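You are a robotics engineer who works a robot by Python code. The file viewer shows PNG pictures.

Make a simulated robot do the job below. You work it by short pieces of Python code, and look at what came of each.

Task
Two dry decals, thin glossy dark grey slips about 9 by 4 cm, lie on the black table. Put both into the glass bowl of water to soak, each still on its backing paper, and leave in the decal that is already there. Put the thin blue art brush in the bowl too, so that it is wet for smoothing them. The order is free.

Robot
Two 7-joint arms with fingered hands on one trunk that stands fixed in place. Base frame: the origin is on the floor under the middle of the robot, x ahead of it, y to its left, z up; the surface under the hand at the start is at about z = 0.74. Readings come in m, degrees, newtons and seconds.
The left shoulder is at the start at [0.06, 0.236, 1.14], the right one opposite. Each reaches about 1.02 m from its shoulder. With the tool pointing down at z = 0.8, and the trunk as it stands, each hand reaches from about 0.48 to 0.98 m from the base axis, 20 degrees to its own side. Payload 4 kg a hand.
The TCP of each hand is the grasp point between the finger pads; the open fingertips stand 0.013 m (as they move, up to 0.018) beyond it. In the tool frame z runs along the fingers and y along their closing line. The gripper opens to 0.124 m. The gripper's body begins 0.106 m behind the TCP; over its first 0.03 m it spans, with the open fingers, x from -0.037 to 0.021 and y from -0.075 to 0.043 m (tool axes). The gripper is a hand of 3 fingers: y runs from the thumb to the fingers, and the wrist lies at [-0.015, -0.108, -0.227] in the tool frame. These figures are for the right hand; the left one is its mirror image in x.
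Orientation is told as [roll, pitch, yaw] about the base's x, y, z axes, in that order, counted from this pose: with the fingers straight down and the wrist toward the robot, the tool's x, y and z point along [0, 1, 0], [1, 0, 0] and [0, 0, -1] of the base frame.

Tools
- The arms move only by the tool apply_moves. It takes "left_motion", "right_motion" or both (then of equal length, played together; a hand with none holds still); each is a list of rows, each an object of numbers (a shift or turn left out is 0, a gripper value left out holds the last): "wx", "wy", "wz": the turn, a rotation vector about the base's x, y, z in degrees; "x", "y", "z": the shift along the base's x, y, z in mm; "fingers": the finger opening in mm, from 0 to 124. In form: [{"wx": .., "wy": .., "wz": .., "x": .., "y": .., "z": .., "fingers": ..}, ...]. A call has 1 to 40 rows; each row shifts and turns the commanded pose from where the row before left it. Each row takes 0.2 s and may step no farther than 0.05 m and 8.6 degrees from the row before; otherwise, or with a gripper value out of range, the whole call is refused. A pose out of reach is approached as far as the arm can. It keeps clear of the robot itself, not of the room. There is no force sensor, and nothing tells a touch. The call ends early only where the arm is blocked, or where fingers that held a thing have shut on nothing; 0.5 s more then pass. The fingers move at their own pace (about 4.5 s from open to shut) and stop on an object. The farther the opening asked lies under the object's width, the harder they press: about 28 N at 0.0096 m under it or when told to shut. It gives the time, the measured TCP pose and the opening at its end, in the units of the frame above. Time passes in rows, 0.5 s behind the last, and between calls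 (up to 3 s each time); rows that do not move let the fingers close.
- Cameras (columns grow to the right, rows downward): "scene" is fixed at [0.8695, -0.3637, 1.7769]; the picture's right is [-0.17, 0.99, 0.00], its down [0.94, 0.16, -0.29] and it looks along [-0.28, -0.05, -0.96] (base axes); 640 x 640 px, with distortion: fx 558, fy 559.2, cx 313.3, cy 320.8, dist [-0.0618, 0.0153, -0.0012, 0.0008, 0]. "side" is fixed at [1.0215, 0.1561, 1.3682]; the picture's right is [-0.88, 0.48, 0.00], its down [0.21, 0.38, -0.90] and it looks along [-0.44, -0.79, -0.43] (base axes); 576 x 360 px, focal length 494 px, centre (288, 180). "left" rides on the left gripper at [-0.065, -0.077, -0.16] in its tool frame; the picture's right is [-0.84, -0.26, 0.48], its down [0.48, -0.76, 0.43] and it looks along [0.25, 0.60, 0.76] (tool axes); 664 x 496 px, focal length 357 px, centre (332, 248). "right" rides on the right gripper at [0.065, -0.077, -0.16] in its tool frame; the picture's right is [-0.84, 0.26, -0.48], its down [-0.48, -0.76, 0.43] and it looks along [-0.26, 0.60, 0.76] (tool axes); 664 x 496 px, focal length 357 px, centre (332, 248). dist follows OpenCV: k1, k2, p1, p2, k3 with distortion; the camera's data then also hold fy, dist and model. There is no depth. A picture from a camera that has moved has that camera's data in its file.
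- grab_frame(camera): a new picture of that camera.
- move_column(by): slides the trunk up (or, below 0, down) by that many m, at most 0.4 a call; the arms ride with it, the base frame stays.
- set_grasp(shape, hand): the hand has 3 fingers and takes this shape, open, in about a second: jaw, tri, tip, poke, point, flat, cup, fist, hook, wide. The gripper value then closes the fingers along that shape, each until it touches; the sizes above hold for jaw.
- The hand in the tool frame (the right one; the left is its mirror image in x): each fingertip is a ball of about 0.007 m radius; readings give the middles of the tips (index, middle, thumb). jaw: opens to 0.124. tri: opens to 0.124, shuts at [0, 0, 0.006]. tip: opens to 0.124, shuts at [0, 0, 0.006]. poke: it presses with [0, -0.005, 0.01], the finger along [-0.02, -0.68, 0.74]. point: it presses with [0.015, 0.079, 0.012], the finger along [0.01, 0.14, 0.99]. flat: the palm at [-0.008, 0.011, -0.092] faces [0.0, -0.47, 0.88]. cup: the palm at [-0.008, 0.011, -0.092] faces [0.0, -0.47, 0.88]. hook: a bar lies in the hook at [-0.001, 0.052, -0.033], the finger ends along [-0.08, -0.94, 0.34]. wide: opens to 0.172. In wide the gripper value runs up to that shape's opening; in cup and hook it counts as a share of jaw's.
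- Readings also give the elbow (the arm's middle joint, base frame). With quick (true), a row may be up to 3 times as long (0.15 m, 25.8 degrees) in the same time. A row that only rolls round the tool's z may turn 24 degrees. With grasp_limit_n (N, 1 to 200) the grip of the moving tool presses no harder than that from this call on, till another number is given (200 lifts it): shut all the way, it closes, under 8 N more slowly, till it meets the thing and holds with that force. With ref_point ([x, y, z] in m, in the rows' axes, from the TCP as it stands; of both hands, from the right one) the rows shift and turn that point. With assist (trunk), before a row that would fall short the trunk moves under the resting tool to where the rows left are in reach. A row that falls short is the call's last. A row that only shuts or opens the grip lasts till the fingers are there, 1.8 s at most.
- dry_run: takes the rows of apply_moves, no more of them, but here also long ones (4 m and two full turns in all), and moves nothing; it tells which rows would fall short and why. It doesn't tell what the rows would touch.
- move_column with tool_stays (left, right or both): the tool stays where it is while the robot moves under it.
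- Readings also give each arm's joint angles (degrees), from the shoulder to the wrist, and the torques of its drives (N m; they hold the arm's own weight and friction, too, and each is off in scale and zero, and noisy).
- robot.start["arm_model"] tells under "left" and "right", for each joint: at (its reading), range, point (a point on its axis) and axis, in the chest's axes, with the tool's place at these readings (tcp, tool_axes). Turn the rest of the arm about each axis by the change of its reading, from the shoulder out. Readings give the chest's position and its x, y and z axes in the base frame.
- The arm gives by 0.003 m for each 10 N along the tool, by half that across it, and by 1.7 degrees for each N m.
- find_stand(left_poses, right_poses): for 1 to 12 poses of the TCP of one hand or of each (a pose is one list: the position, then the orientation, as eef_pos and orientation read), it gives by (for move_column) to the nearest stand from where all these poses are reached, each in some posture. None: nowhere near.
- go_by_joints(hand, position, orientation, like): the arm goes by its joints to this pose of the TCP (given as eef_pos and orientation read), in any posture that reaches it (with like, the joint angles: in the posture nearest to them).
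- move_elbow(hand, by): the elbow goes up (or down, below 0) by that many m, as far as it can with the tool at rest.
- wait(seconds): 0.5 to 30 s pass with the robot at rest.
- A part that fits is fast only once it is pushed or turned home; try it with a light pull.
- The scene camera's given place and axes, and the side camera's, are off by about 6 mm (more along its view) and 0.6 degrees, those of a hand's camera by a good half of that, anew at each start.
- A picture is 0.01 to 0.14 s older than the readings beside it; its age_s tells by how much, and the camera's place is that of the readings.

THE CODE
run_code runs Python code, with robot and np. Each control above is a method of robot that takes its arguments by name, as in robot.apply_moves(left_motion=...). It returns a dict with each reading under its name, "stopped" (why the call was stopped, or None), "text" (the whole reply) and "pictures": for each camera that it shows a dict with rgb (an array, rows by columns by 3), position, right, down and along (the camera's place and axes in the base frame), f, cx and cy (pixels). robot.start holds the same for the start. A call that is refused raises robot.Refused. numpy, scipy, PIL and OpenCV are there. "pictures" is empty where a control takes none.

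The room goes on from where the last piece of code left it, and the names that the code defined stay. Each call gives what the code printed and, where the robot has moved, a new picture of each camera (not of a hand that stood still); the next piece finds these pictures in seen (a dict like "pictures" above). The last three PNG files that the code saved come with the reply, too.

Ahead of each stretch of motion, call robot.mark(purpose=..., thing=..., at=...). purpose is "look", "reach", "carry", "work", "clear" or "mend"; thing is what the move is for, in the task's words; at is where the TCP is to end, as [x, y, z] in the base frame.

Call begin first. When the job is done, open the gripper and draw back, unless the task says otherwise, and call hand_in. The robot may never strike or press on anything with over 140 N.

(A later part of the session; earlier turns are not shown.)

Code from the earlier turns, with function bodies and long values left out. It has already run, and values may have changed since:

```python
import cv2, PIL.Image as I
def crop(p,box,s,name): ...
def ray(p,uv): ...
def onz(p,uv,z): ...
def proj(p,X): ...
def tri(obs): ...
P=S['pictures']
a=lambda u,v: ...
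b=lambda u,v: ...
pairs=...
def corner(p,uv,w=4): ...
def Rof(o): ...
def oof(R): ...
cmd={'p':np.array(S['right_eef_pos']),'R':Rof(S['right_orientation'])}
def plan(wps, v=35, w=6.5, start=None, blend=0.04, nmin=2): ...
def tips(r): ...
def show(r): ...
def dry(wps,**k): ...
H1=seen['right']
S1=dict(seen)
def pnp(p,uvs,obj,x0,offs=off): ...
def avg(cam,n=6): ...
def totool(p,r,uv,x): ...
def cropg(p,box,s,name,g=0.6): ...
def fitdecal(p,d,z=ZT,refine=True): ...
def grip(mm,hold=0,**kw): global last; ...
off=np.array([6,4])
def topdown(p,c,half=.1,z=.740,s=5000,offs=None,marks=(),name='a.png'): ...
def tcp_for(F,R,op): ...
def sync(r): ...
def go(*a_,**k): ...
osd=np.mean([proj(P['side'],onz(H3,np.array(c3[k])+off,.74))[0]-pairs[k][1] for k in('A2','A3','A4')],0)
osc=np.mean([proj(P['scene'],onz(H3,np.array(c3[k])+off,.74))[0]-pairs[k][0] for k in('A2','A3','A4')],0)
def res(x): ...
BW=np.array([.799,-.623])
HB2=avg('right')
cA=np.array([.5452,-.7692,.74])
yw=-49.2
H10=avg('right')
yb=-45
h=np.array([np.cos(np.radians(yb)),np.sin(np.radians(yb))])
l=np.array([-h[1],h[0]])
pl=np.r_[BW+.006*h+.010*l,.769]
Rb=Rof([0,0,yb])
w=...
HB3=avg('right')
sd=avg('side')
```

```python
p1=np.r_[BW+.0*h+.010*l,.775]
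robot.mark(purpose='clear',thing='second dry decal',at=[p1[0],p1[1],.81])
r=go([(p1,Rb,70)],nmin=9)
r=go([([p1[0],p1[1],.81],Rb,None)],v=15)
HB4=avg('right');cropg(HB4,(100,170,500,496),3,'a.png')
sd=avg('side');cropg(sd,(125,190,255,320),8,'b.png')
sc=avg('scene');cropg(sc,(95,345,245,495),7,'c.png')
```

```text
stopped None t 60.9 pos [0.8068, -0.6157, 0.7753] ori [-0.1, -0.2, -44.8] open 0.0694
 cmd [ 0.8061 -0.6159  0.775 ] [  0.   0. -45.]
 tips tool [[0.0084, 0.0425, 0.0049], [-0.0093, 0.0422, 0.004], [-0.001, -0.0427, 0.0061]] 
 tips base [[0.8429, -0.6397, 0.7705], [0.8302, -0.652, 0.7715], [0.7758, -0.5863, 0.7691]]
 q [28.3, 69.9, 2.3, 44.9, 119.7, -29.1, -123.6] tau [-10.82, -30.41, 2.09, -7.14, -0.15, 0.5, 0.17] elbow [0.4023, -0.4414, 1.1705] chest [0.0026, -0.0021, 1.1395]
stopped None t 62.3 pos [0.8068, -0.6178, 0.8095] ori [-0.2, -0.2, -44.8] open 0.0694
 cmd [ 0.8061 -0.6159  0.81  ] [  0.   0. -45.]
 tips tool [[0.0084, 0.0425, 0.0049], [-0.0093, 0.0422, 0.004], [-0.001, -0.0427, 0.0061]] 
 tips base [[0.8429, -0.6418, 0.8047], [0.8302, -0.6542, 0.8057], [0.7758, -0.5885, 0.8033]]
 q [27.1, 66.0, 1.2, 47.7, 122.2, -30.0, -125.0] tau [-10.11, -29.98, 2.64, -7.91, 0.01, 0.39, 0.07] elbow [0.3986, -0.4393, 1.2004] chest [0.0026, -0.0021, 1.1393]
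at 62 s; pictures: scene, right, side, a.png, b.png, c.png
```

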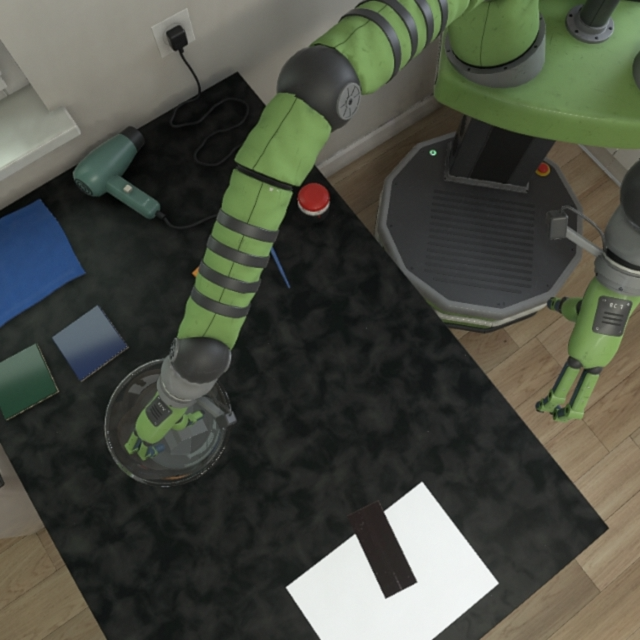

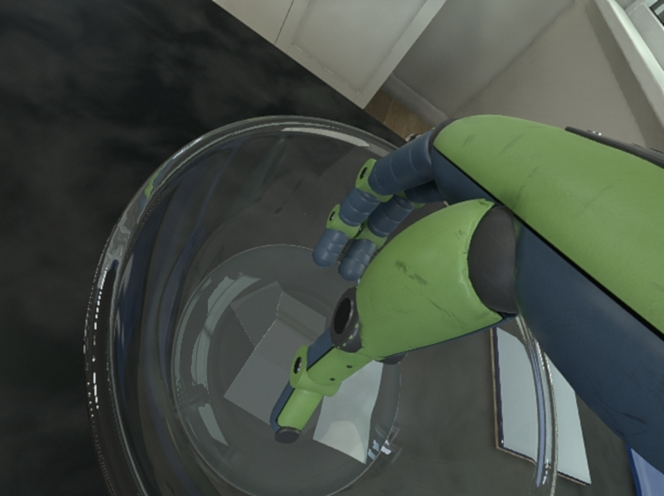

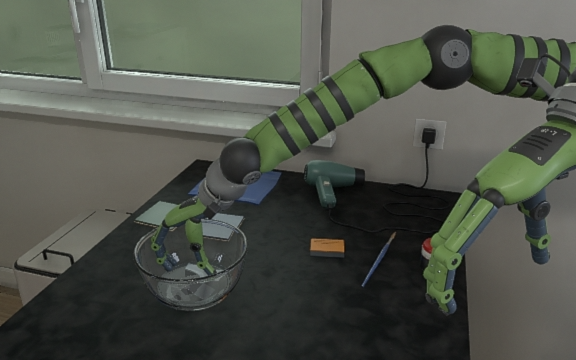

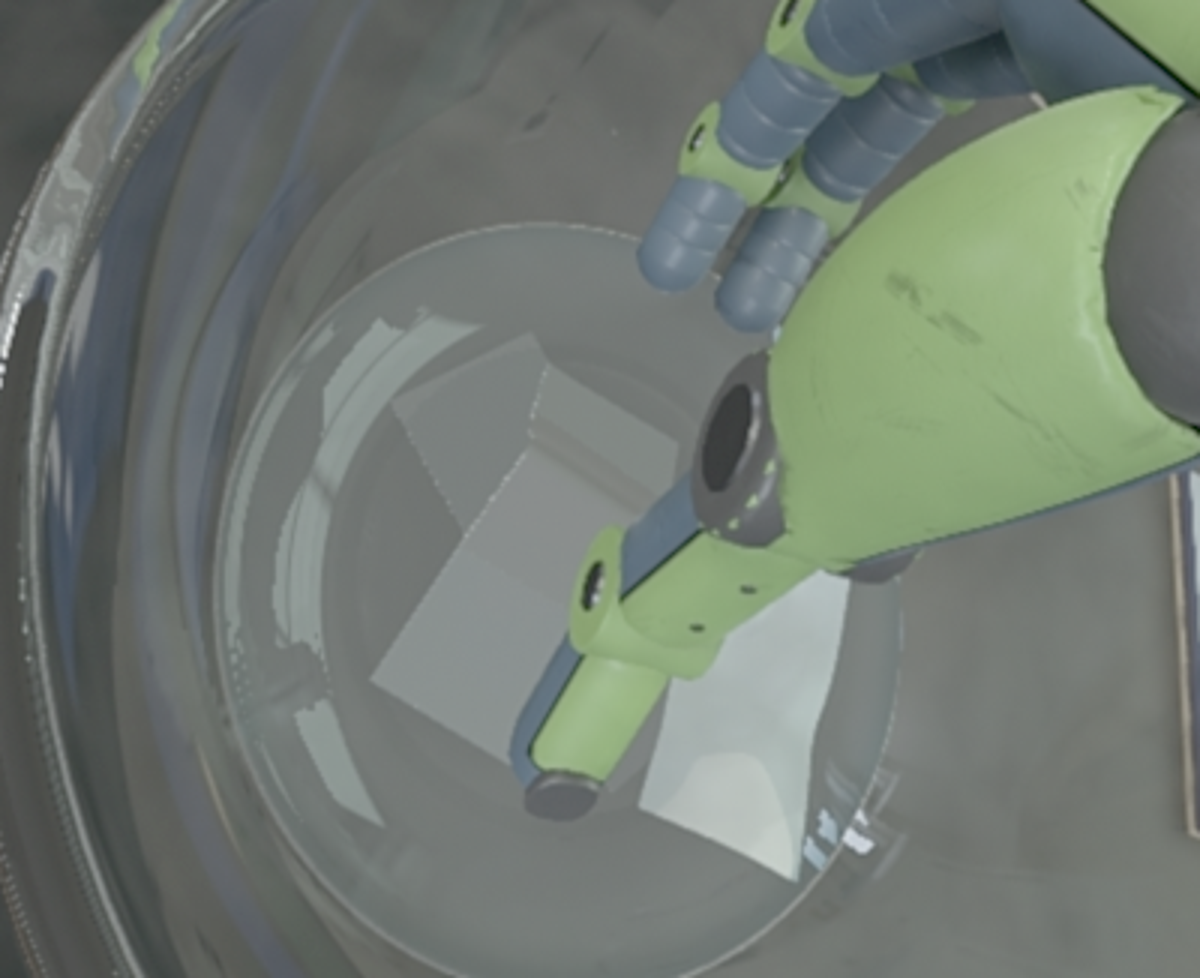

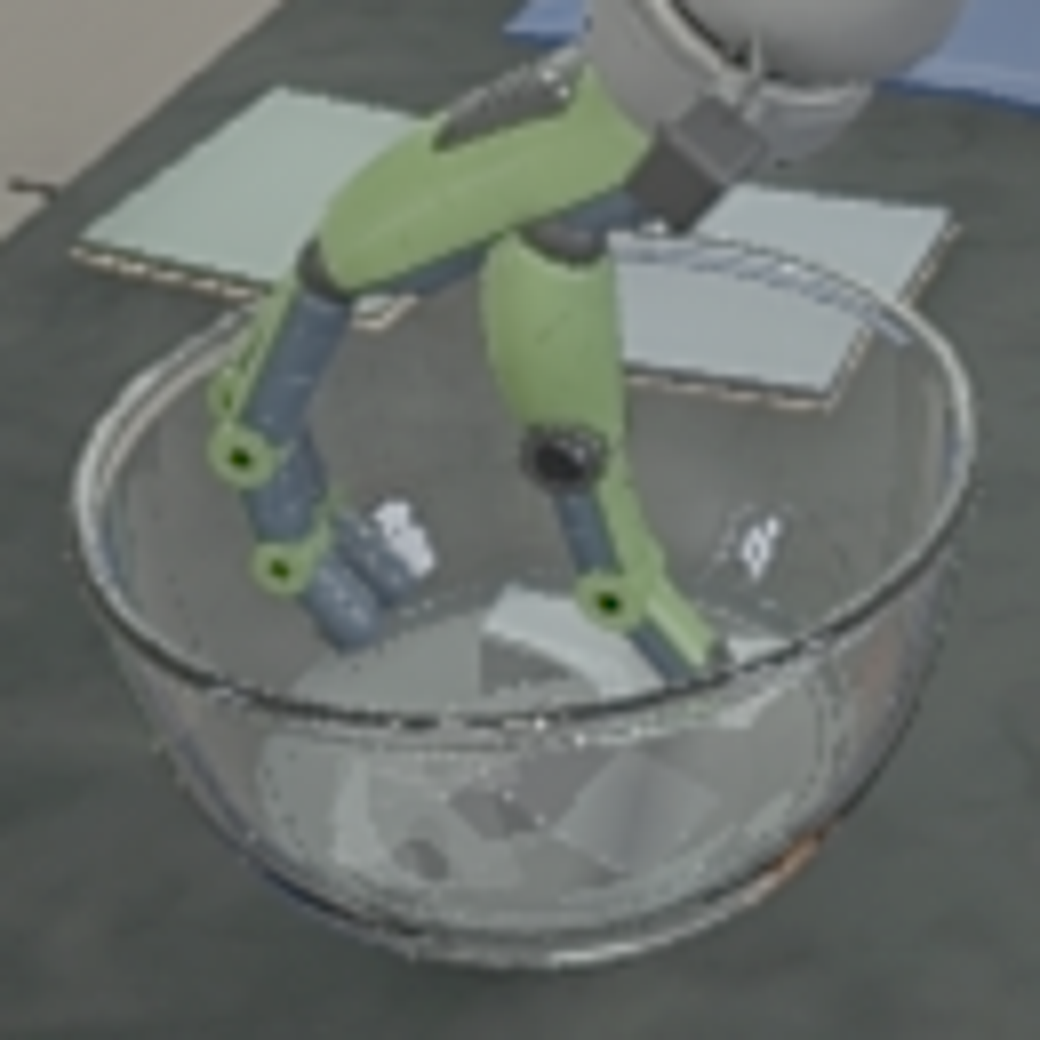

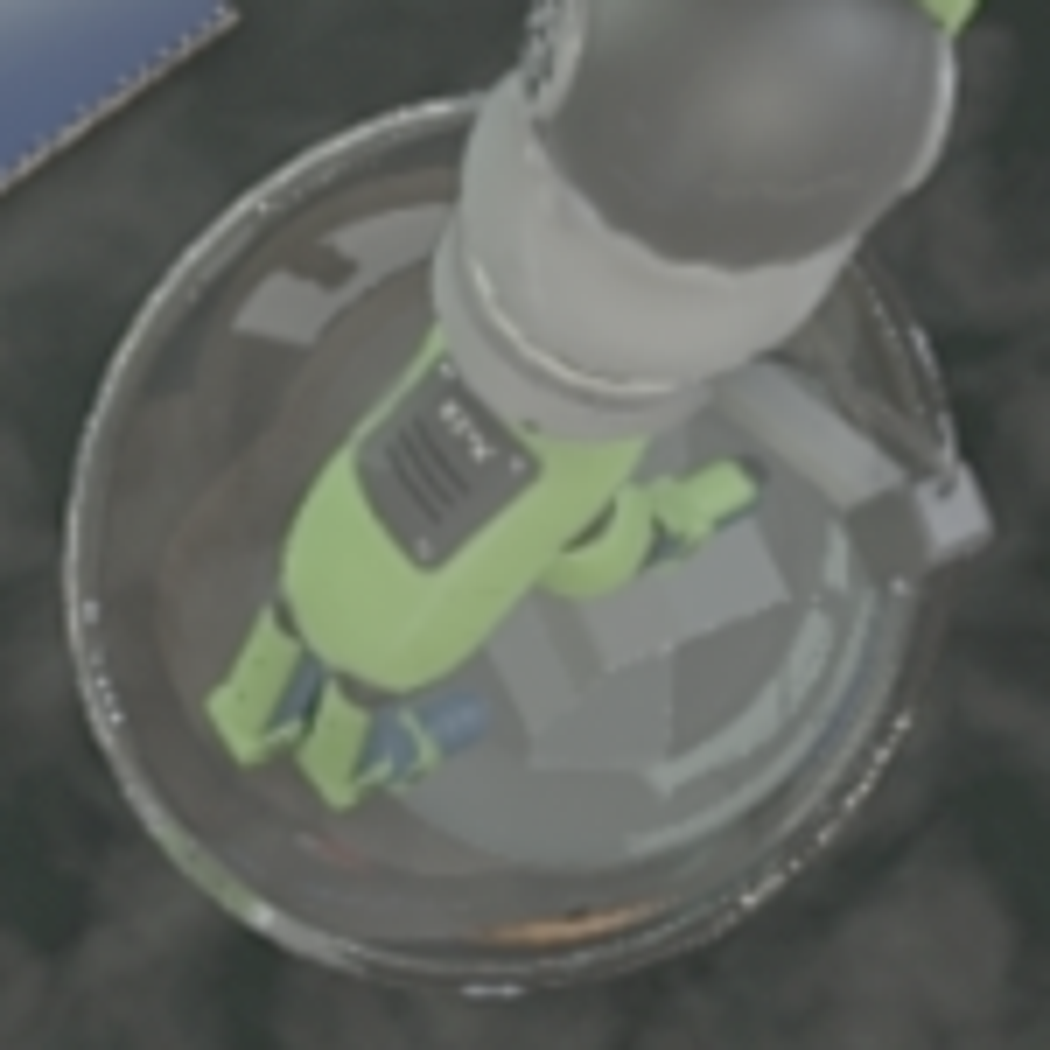

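```python
ha=lambda u,v:np.array((100+u/3-.5,170+v/3-.5))+off
sa=lambda u,v:np.array((95+u/7-.5,345+v/7-.5))+osc
da=lambda u,v:np.array((125+u/8-.5,190+v/8-.5))+osd
n0=onz(HB4,ha(371,680),.747);n1=onz(HB4,ha(549,364),.748);print(n0,n1,np.linalg.norm(n1-n0))
d=(n1-n0);d[2]=0;d/=np.linalg.norm(d);nn=np.array([-d[1],d[0],0])
def onplane(p,uv,X0,n):
    o,rr=ray(p,uv);return o+rr*((X0-o)@n)/(rr@n)
print('ridge',onplane(HB4,ha(529,448),n0,nn),'waterline',onplane(HB4,ha(458,547),n0,nn),onplane(HB4,ha(534,412),n0,nn))
print(tri([(HB4,ha(529,448)),(sc,sa(607,668))]),tri([(HB4,ha(371,680)),(sc,sa(790,597))]),tri([(HB4,ha(549,364)),(sc,sa(535,745))]))
def cropc(p,box,s,name):
    im=p['rgb'][box[1]:box[3],box[0]:box[2]].astype(float);lo,hi=np.percentile(im,[1,97])
    im=np.clip((im-lo)/(hi-lo),0,1)**.8*255;im=I.fromarray(im.astype(np.uint8));im.resize((im.width*s,im.height*s),I.BICUBIC).save(name)
cropc(avg('side',16),(150,255,235,312),13,'b.png')
cropc(avg('right',12),(200,270,400,480),5,'a.png')
```

```text
[ 0.7964 -0.5774  0.747 ] [ 0.8443 -0.6386  0.748 ] 0.07770742064026133
ridge [ 0.824  -0.6126  0.7743] waterline [ 0.8125 -0.5979  0.7591] [ 0.8327 -0.6237  0.7606]
(array([ 0.8232, -0.6135,  0.774 ]), [np.float64(0.0011382243730979126), np.float64(0.0011382243730980101)]) (array([ 0.796 , -0.5748,  0.758 ]), [np.float64(0.0007537881818742673), np.float64(0.0007537881818743403)]) (array([ 0.8431, -0.6329,  0.7571]), [np.float64(0.0008873665089748155), np.float64(0.0008873665089750921)])
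at 62 s; pictures: b.png, a.png
```

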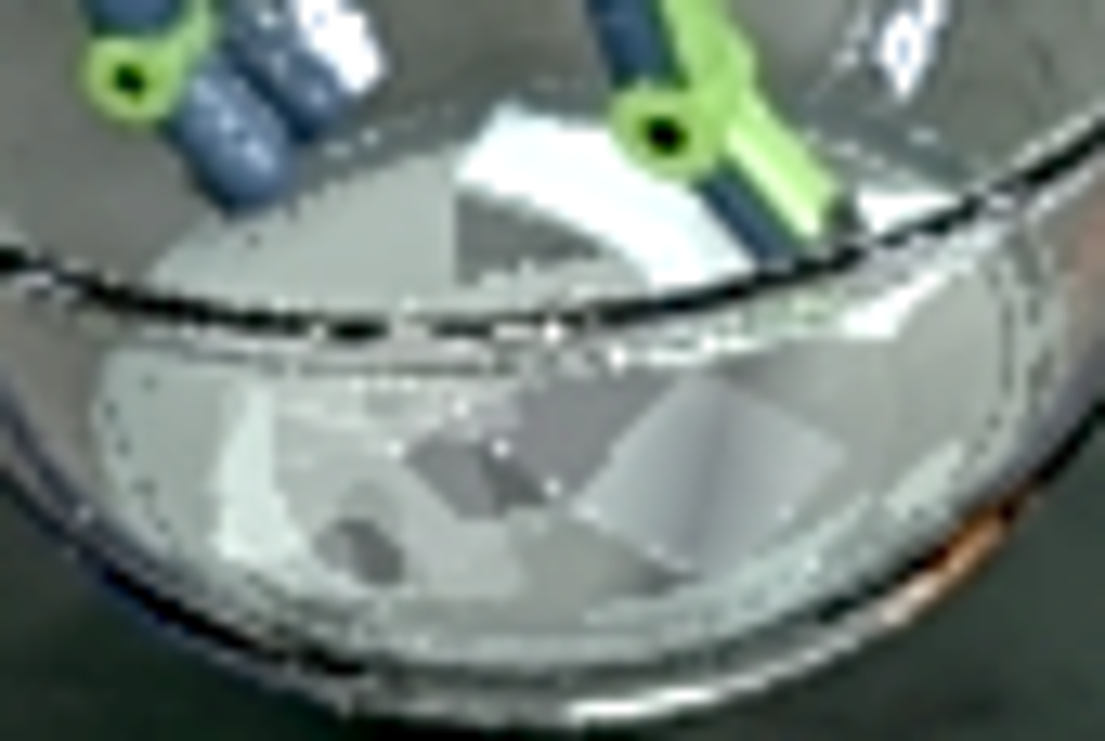

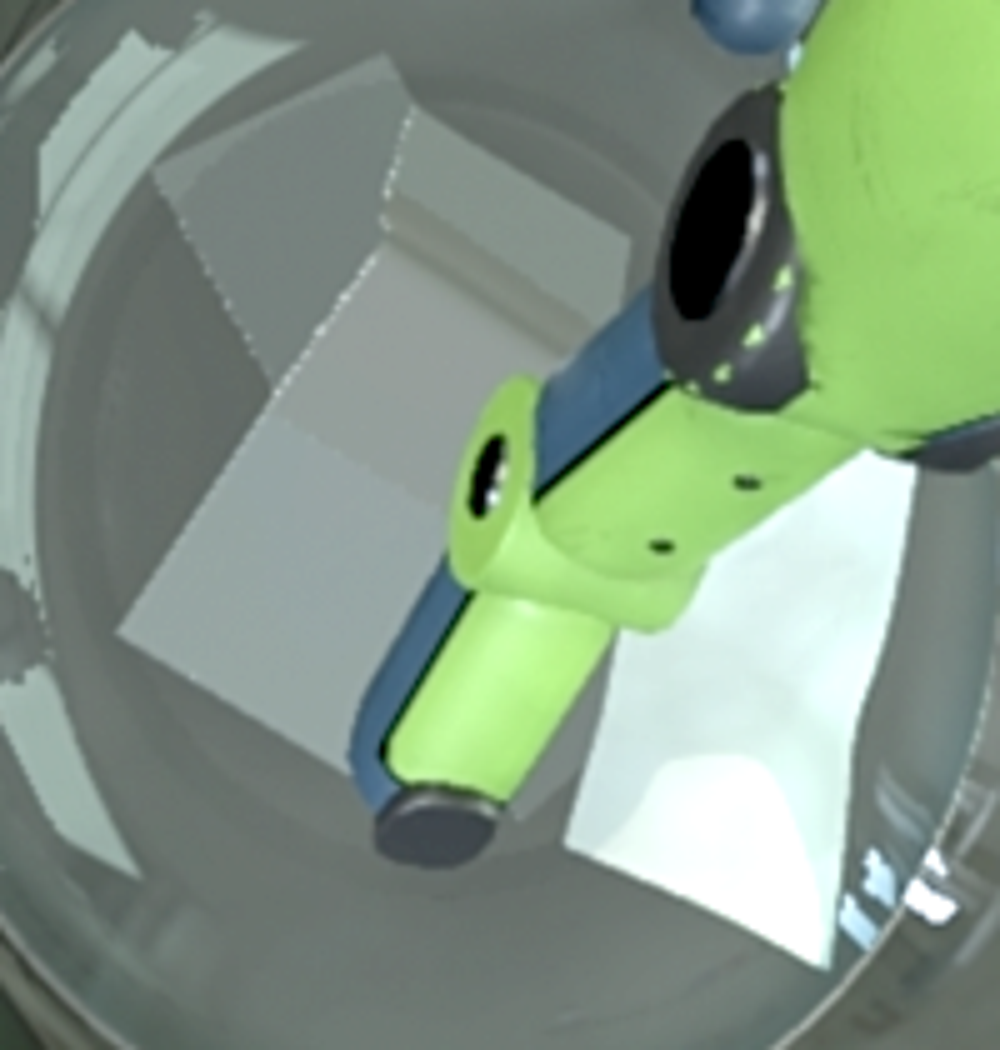

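```python
Rp=Rof([0,8,-51]);RG=np.array([.8085,-.6245])
pz=lambda z:tcp_for(np.r_[RG,z],Rp,30)
robot.mark(purpose='work',thing='second dry decal (press it under the water)',at=pz(.756).tolist())
w=[(pz(.797),Rp,30)]
dry(w+[(pz(.752),Rp,None)])
r=go(w,nmin=7)
r=go([(pz(.762),Rp,None)],v=8)
HB5=avg('right');cropg(HB5,(130,170,530,496),3,'a.png')
```

```text
5 every row is in reach
right fingertips at the last pose, as now bent (base frame): [[0.828, -0.635, 0.748], [0.815, -0.646, 0.749], [0.768, -0.575, 0.759]]
stopped None t 64.0 pos [0.7964, -0.6098, 0.803] ori [0.0, 8.0, -50.8] open 0.0304
 cmd [ 0.7956 -0.6078  0.8047] [  0.   8. -51.]
 tips tool [[0.0079, 0.0216, 0.0048], [-0.0089, 0.022, 0.0041], [-0.0004, -0.0217, 0.0081]] 
 tips base [[0.8156, -0.6209, 0.7952], [0.8029, -0.6319, 0.7959], [0.7818, -0.5925, 0.798]]
 q [28.8, 70.2, 7.6, 37.6, 128.8, -43.1, -131.8] tau [-10.05, -29.72, 2.94, -7.67, -0.03, 0.37, 0.06] elbow [0.4005, -0.4399, 1.168] chest [0.0027, -0.0021, 1.1393]
stopped None t 66.0 pos [0.7967, -0.6092, 0.77] ori [0.0, 8.0, -50.8] open 0.0305
 cmd [ 0.7956 -0.6078  0.7697] [  0.   8. -51.]
 tips tool [[0.0079, 0.0216, 0.0048], [-0.0089, 0.022, 0.0041], [0.0004, -0.0231, 0.0081]] 
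 tips base [[0.8159, -0.6203, 0.7622], [0.8032, -0.6313, 0.7629], [0.7818, -0.5903, 0.7652]]
 q [29.6, 74.6, 8.2, 33.8, 128.0, -42.2, -132.2] tau [-10.93, -29.72, 2.19, -7.28, -0.18, 0.51, 0.14] elbow [0.4056, -0.4373, 1.1396] chest [0.0027, -0.0021, 1.1393]
at 66 s; pictures: scene, right, side, a.png
```

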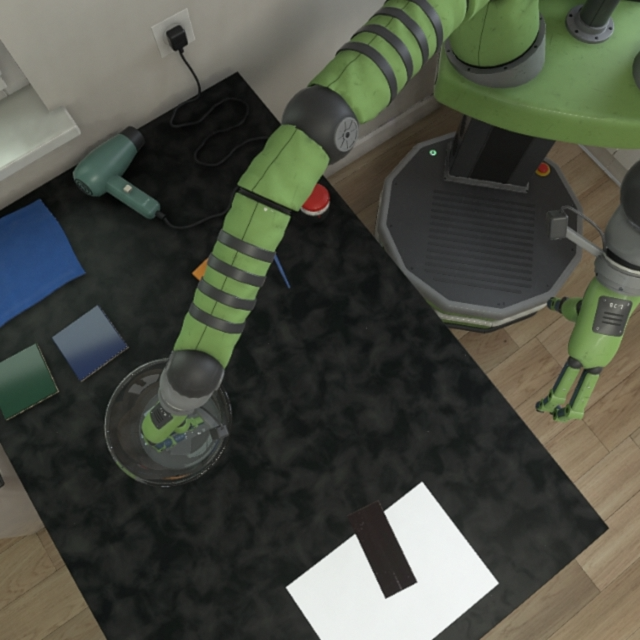

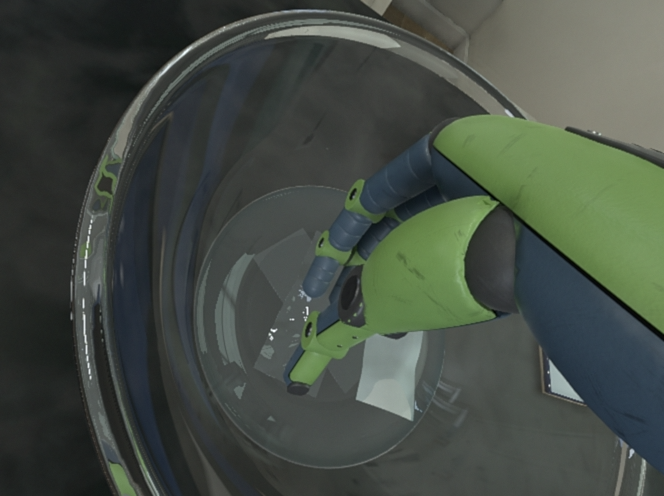

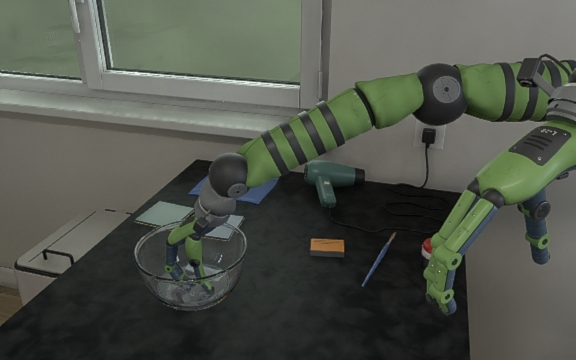

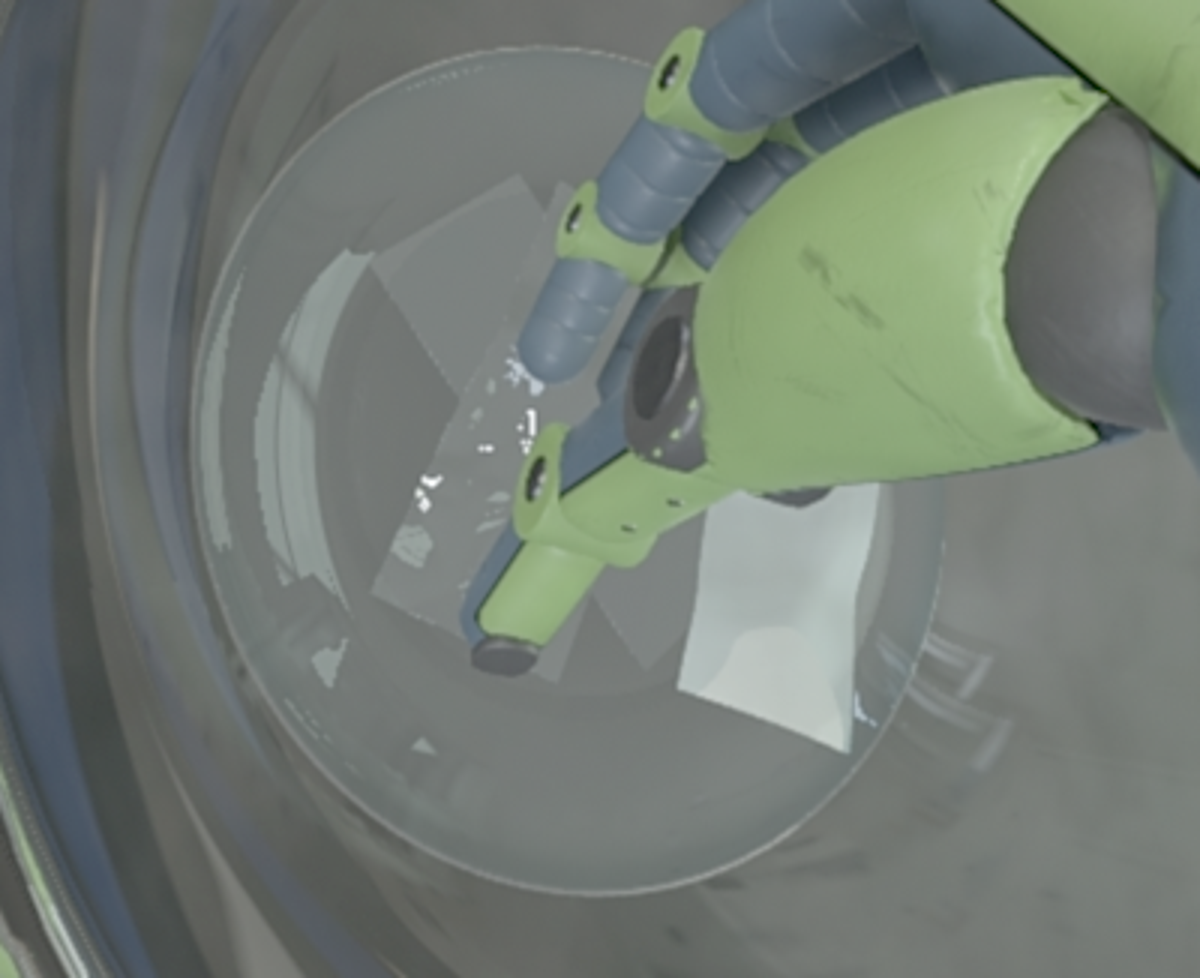

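```python
t0=r['right_joint torques'][1]
for z in (.756,.753,.7505):
    r=go([(pz(z),Rp,None)],v=8)
    if r['right_joint torques'][1]-t0>3.0 or r['stopped']: break
HB5=avg('right');cropg(HB5,(130,170,530,496),3,'a.png')
```

```text
stopped None t 67.0 pos [0.7956, -0.6091, 0.7631] ori [0.0, 7.9, -50.8] open 0.0305
 cmd [ 0.7956 -0.6078  0.7637] [  0.   8. -51.]
 tips tool [[0.0079, 0.0216, 0.0048], [-0.0089, 0.022, 0.0041], [0.0004, -0.0231, 0.0081]] 
 tips base [[0.8148, -0.6202, 0.7554], [0.8021, -0.6312, 0.756], [0.7807, -0.5903, 0.7583]]
 q [29.7, 75.4, 8.4, 33.0, 127.9, -42.1, -132.3] tau [-9.9, -29.46, 2.69, -7.34, 0.02, 0.34, 0.09] elbow [0.4088, -0.4354, 1.1331] chest [0.0026, -0.0021, 1.1393]
stopped None t 68.2 pos [0.7962, -0.6099, 0.7609] ori [0.1, 7.8, -50.7] open 0.0312
 cmd [ 0.7956 -0.6078  0.7607] [  0.   8. -51.]
 tips tool [[0.0078, 0.0199, 0.0045], [-0.0093, 0.0223, 0.0042], [0.0004, -0.0231, 0.0081]] 
 tips base [[0.8143, -0.6197, 0.7538], [0.8026, -0.6324, 0.7537], [0.7813, -0.5911, 0.756]]
 q [29.8, 75.8, 8.5, 32.4, 127.8, -42.0, -132.4] tau [-10.25, -27.21, 2.47, -6.36, 0.09, 0.27, 0.05] elbow [0.4052, -0.4361, 1.1296] chest [0.0024, -0.0019, 1.1393]
stopped None t 69.4 pos [0.7967, -0.6102, 0.7613] ori [0.1, 7.6, -50.7] open 0.0301
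 cmd [ 0.7956 -0.6078  0.7582] [  0.   8. -51.]
 tips tool [[0.0079, 0.02, 0.0045], [-0.0087, 0.0217, 0.0052], [0.0004, -0.0231, 0.0081]] 
 tips base [[0.815, -0.6201, 0.7542], [0.8032, -0.6318, 0.7533], [0.7818, -0.5914, 0.7563]]
 q [29.7, 75.8, 8.4, 32.4, 127.6, -41.8, -132.2] tau [-8.45, -23.24, 2.12, -4.94, 0.14, 0.09, 0.03] elbow [0.4072, -0.4339, 1.1342] chest [0.0027, -0.0016, 1.1389]
at 69 s; pictures: scene, right, side, a.png
```

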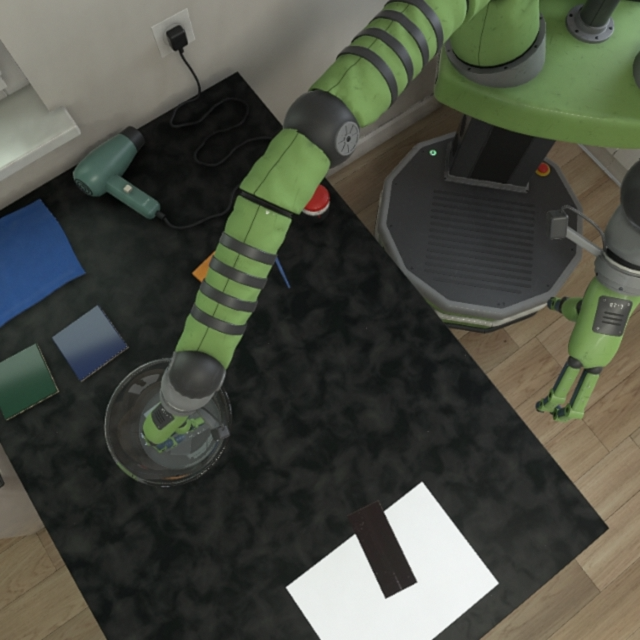

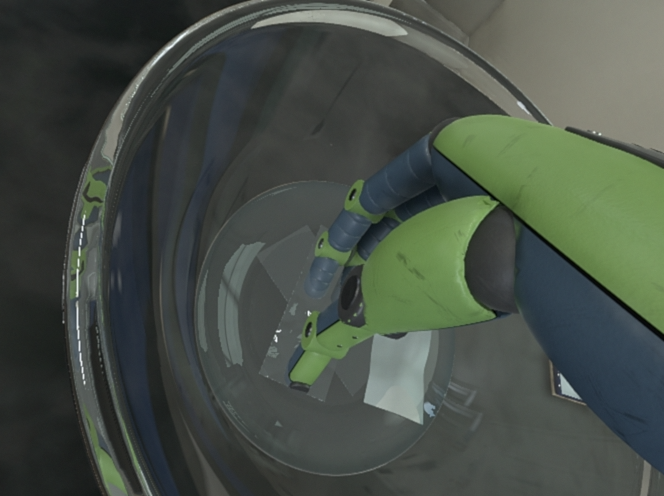

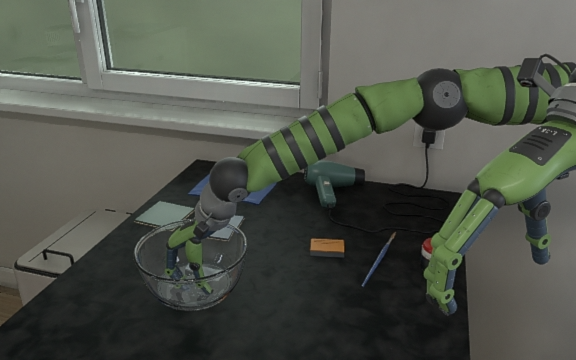

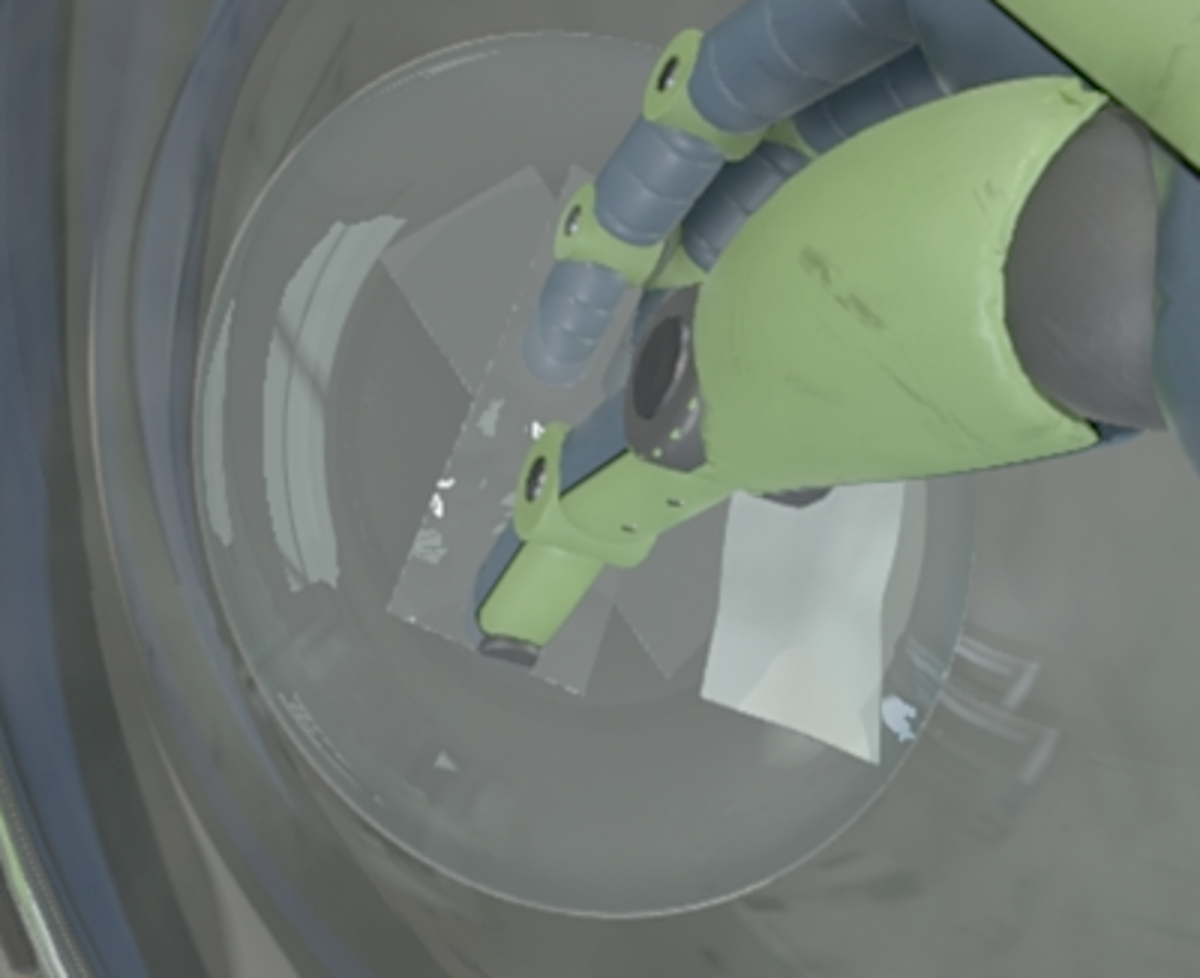

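```python
robot.mark(purpose='clear',thing='second dry decal',at=pz(.825).tolist())
r=go([(pz(.825),Rp,None)],v=14)
HB6=avg('right',10);cropc(HB6,(150,220,420,480),4,'a.png')
cropc(avg('side',12),(150,245,235,312),13,'b.png')
```

```text
stopped None t 71.4 pos [0.7956, -0.6081, 0.8316] ori [0.0, 7.8, -51.2] open 0.0313
 cmd [ 0.7956 -0.6078  0.8327] [  0.   8. -51.]
 tips tool [[0.0081, 0.0219, 0.0048], [-0.0087, 0.0217, 0.0052], [0.0004, -0.0231, 0.0081]] 
 tips base [[0.8151, -0.6194, 0.8239], [0.8018, -0.6298, 0.8235], [0.7809, -0.5892, 0.8267]]
 q [29.0, 67.6, 10.0, 39.2, 126.8, -45.2, -131.0] tau [-10.26, -30.52, 3.14, -7.34, -0.02, 0.35, 0.04] elbow [0.3987, -0.4412, 1.187] chest [0.0017, -0.0023, 1.1392]
at 71 s; pictures: scene, right, side, a.png, b.png
```

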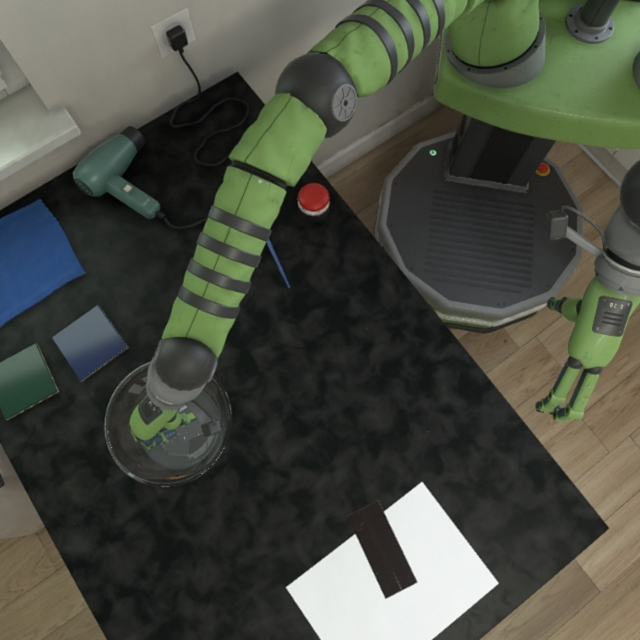

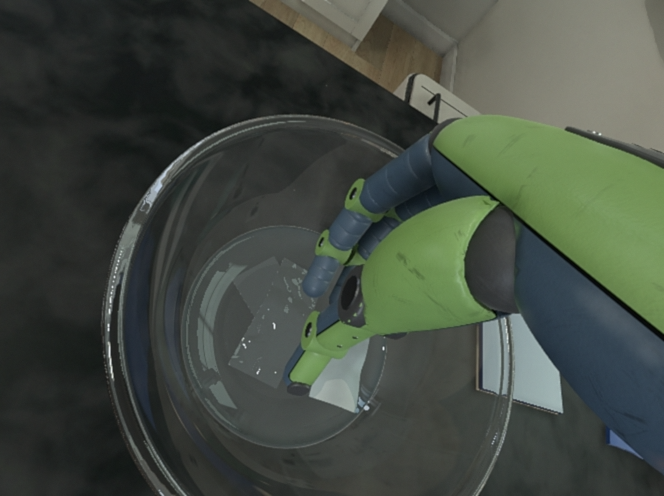

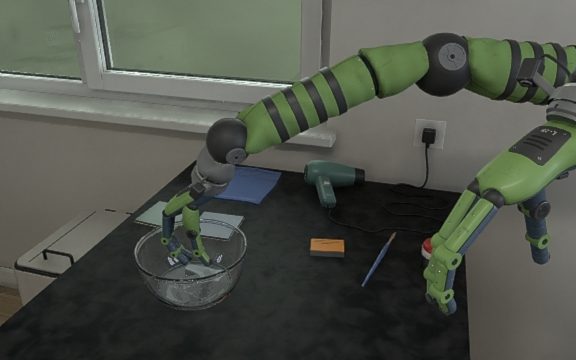

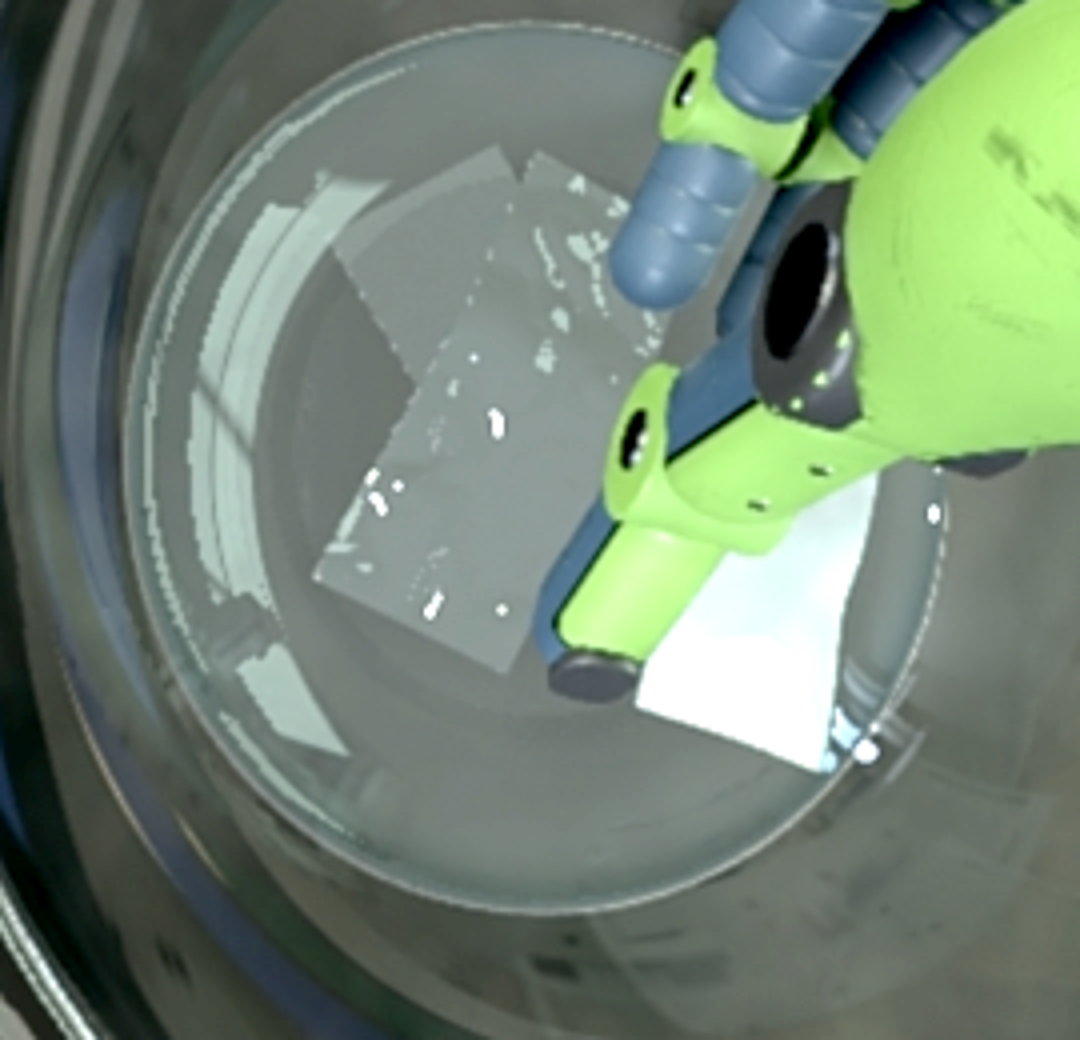

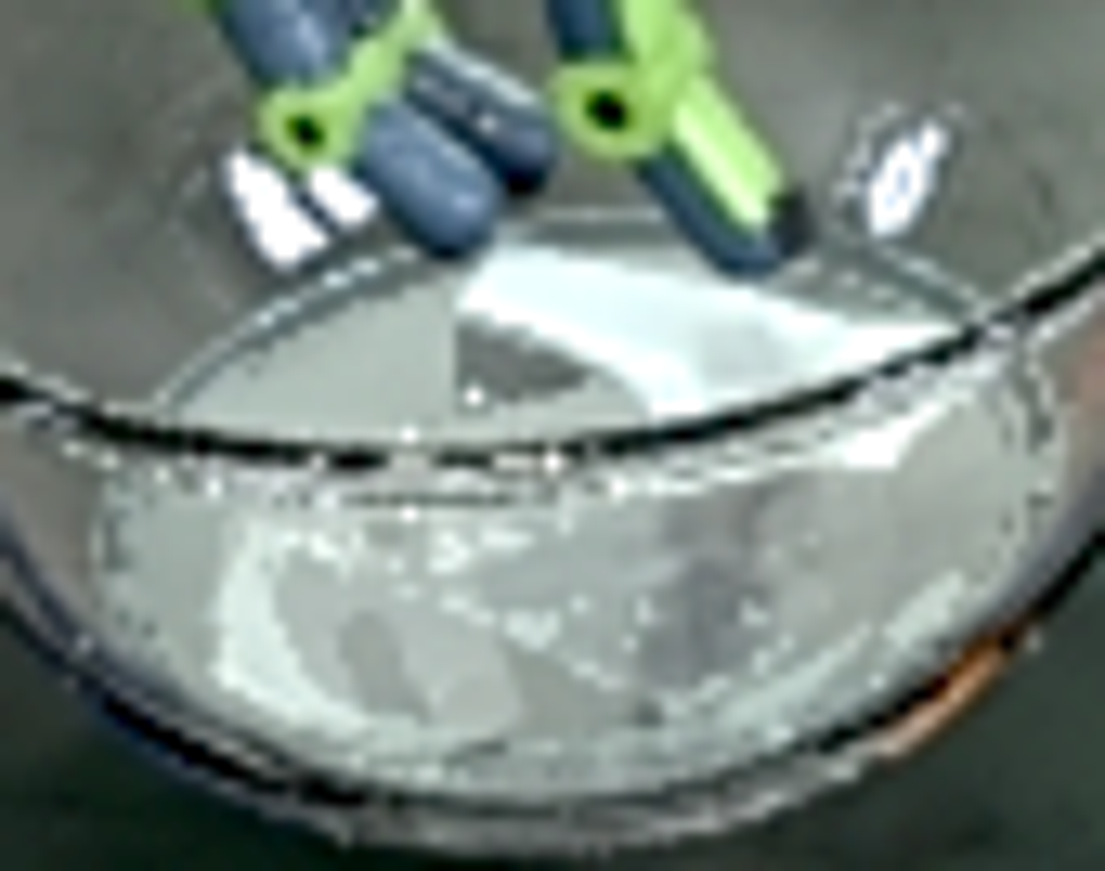

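```python
d2=lambda u,v:np.array((125+u/8-.5,210+v/8-.5))+osd
h2=lambda u,v:np.array((30+u/3-.5,150+v/3-.5))+off
print(tri([(HB4,ha(797,882)),(sc,sa(621,293))]))
print(tri([(HB4,ha(639,806)),(sc,sa(687,410)),(sd,d2(748,567))]))
print(tri([(HB2,h2(820,560)),(sc,sa(411,565)),(sd,d2(480,468))]))
print(tri([(sc,sa(339,487)),(sd,d2(511,425))]))
print(tri([(HB2,h2(737,690)),(sc,sa(552,494))]))
def chroma(p,box,s,name):
    im=p['rgb'][box[1]:box[3],box[0]:box[2]].astype(float);g=im.mean(2,keepdims=True)
    m=g[...,0]>np.percentile(g,90);c=im-g;c=c-c[m].mean(0)
    im=I.fromarray(np.clip(g+cv2.GaussianBlur(c,(0,0),.7)*10,0,255).astype(np.uint8));im.resize((im.width*s,im.height*s),I.BICUBIC).save(name)
chroma(HB3,(320,320,460,490),5,'a.png')
chroma(avg('side',24),(175,255,235,290),14,'b.png')
# brush
bt=onz(P['scene'],np.array(pairs['tip'][0])+osc,.744);be=onz(P['scene'],np.array(pairs['end'][0])+osc,.743)
print(bt,be,onz(P['side'],np.array(pairs['tip'][1])+osd,.744),onz(P['side'],np.array(pairs['end'][1])+osd,.743),onz(H1,np.array((62,76))+off,.743),onz(P['right'],np.array((246,348))+off,.743))
print(np.linalg.norm(bt-be),np.degrees(np.arctan2(*(be-bt)[1::-1])))
print('jar',tri([(S1['scene'],np.array((313.5,196))+osc),(P['side'],(433,243))]),tri([(S1['scene'],np.array((313.5,196))+osc),(P['right'],np.array((173,486))+off)]))
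cropg(S1['scene'],(225,170,345,300),8,'c.png')
```

```text
(array([ 0.7268, -0.6358,  0.7644]), [np.float64(0.0006081580242960656), np.float64(0.0006081580242960887)])
(array([ 0.7542, -0.6123,  0.7617]), [np.float64(0.00010534372830855707), np.float64(0.001235405881742725), np.float64(0.0011300986326113081)])
(array([ 0.805 , -0.6708,  0.7722]), [np.float64(0.0004594214089019098), np.float64(0.0007016771815965179), np.float64(0.0007133307524284617)])
(array([ 0.7884, -0.6967,  0.7637]), [np.float64(0.0003845113836109817), np.float64(0.00038451138361103127)])
(array([ 0.7803, -0.643 ,  0.7574]), [np.float64(4.941349183238935e-05), np.float64(4.941349183262957e-05)])
[ 0.3037 -0.6089  0.744 ] [ 0.4952 -0.4802  0.743 ] [ 0.3047 -0.608   0.744 ] [ 0.4989 -0.4782  0.743 ] [ 0.4949 -0.475   0.743 ] [ 0.4967 -0.4847  0.743 ]
0.23071222890631493 33.890754569005544
jar (array([ 0.3253, -0.4643,  0.8012]), [np.float64(0.005563415508452745), np.float64(0.005563415508452781)]) (array([ 0.3233, -0.4592,  0.8067]), [np.float64(0.0018656158841321682), np.float64(0.001865615884132163)])
at 71 s; pictures: a.png, b.png, c.png
```

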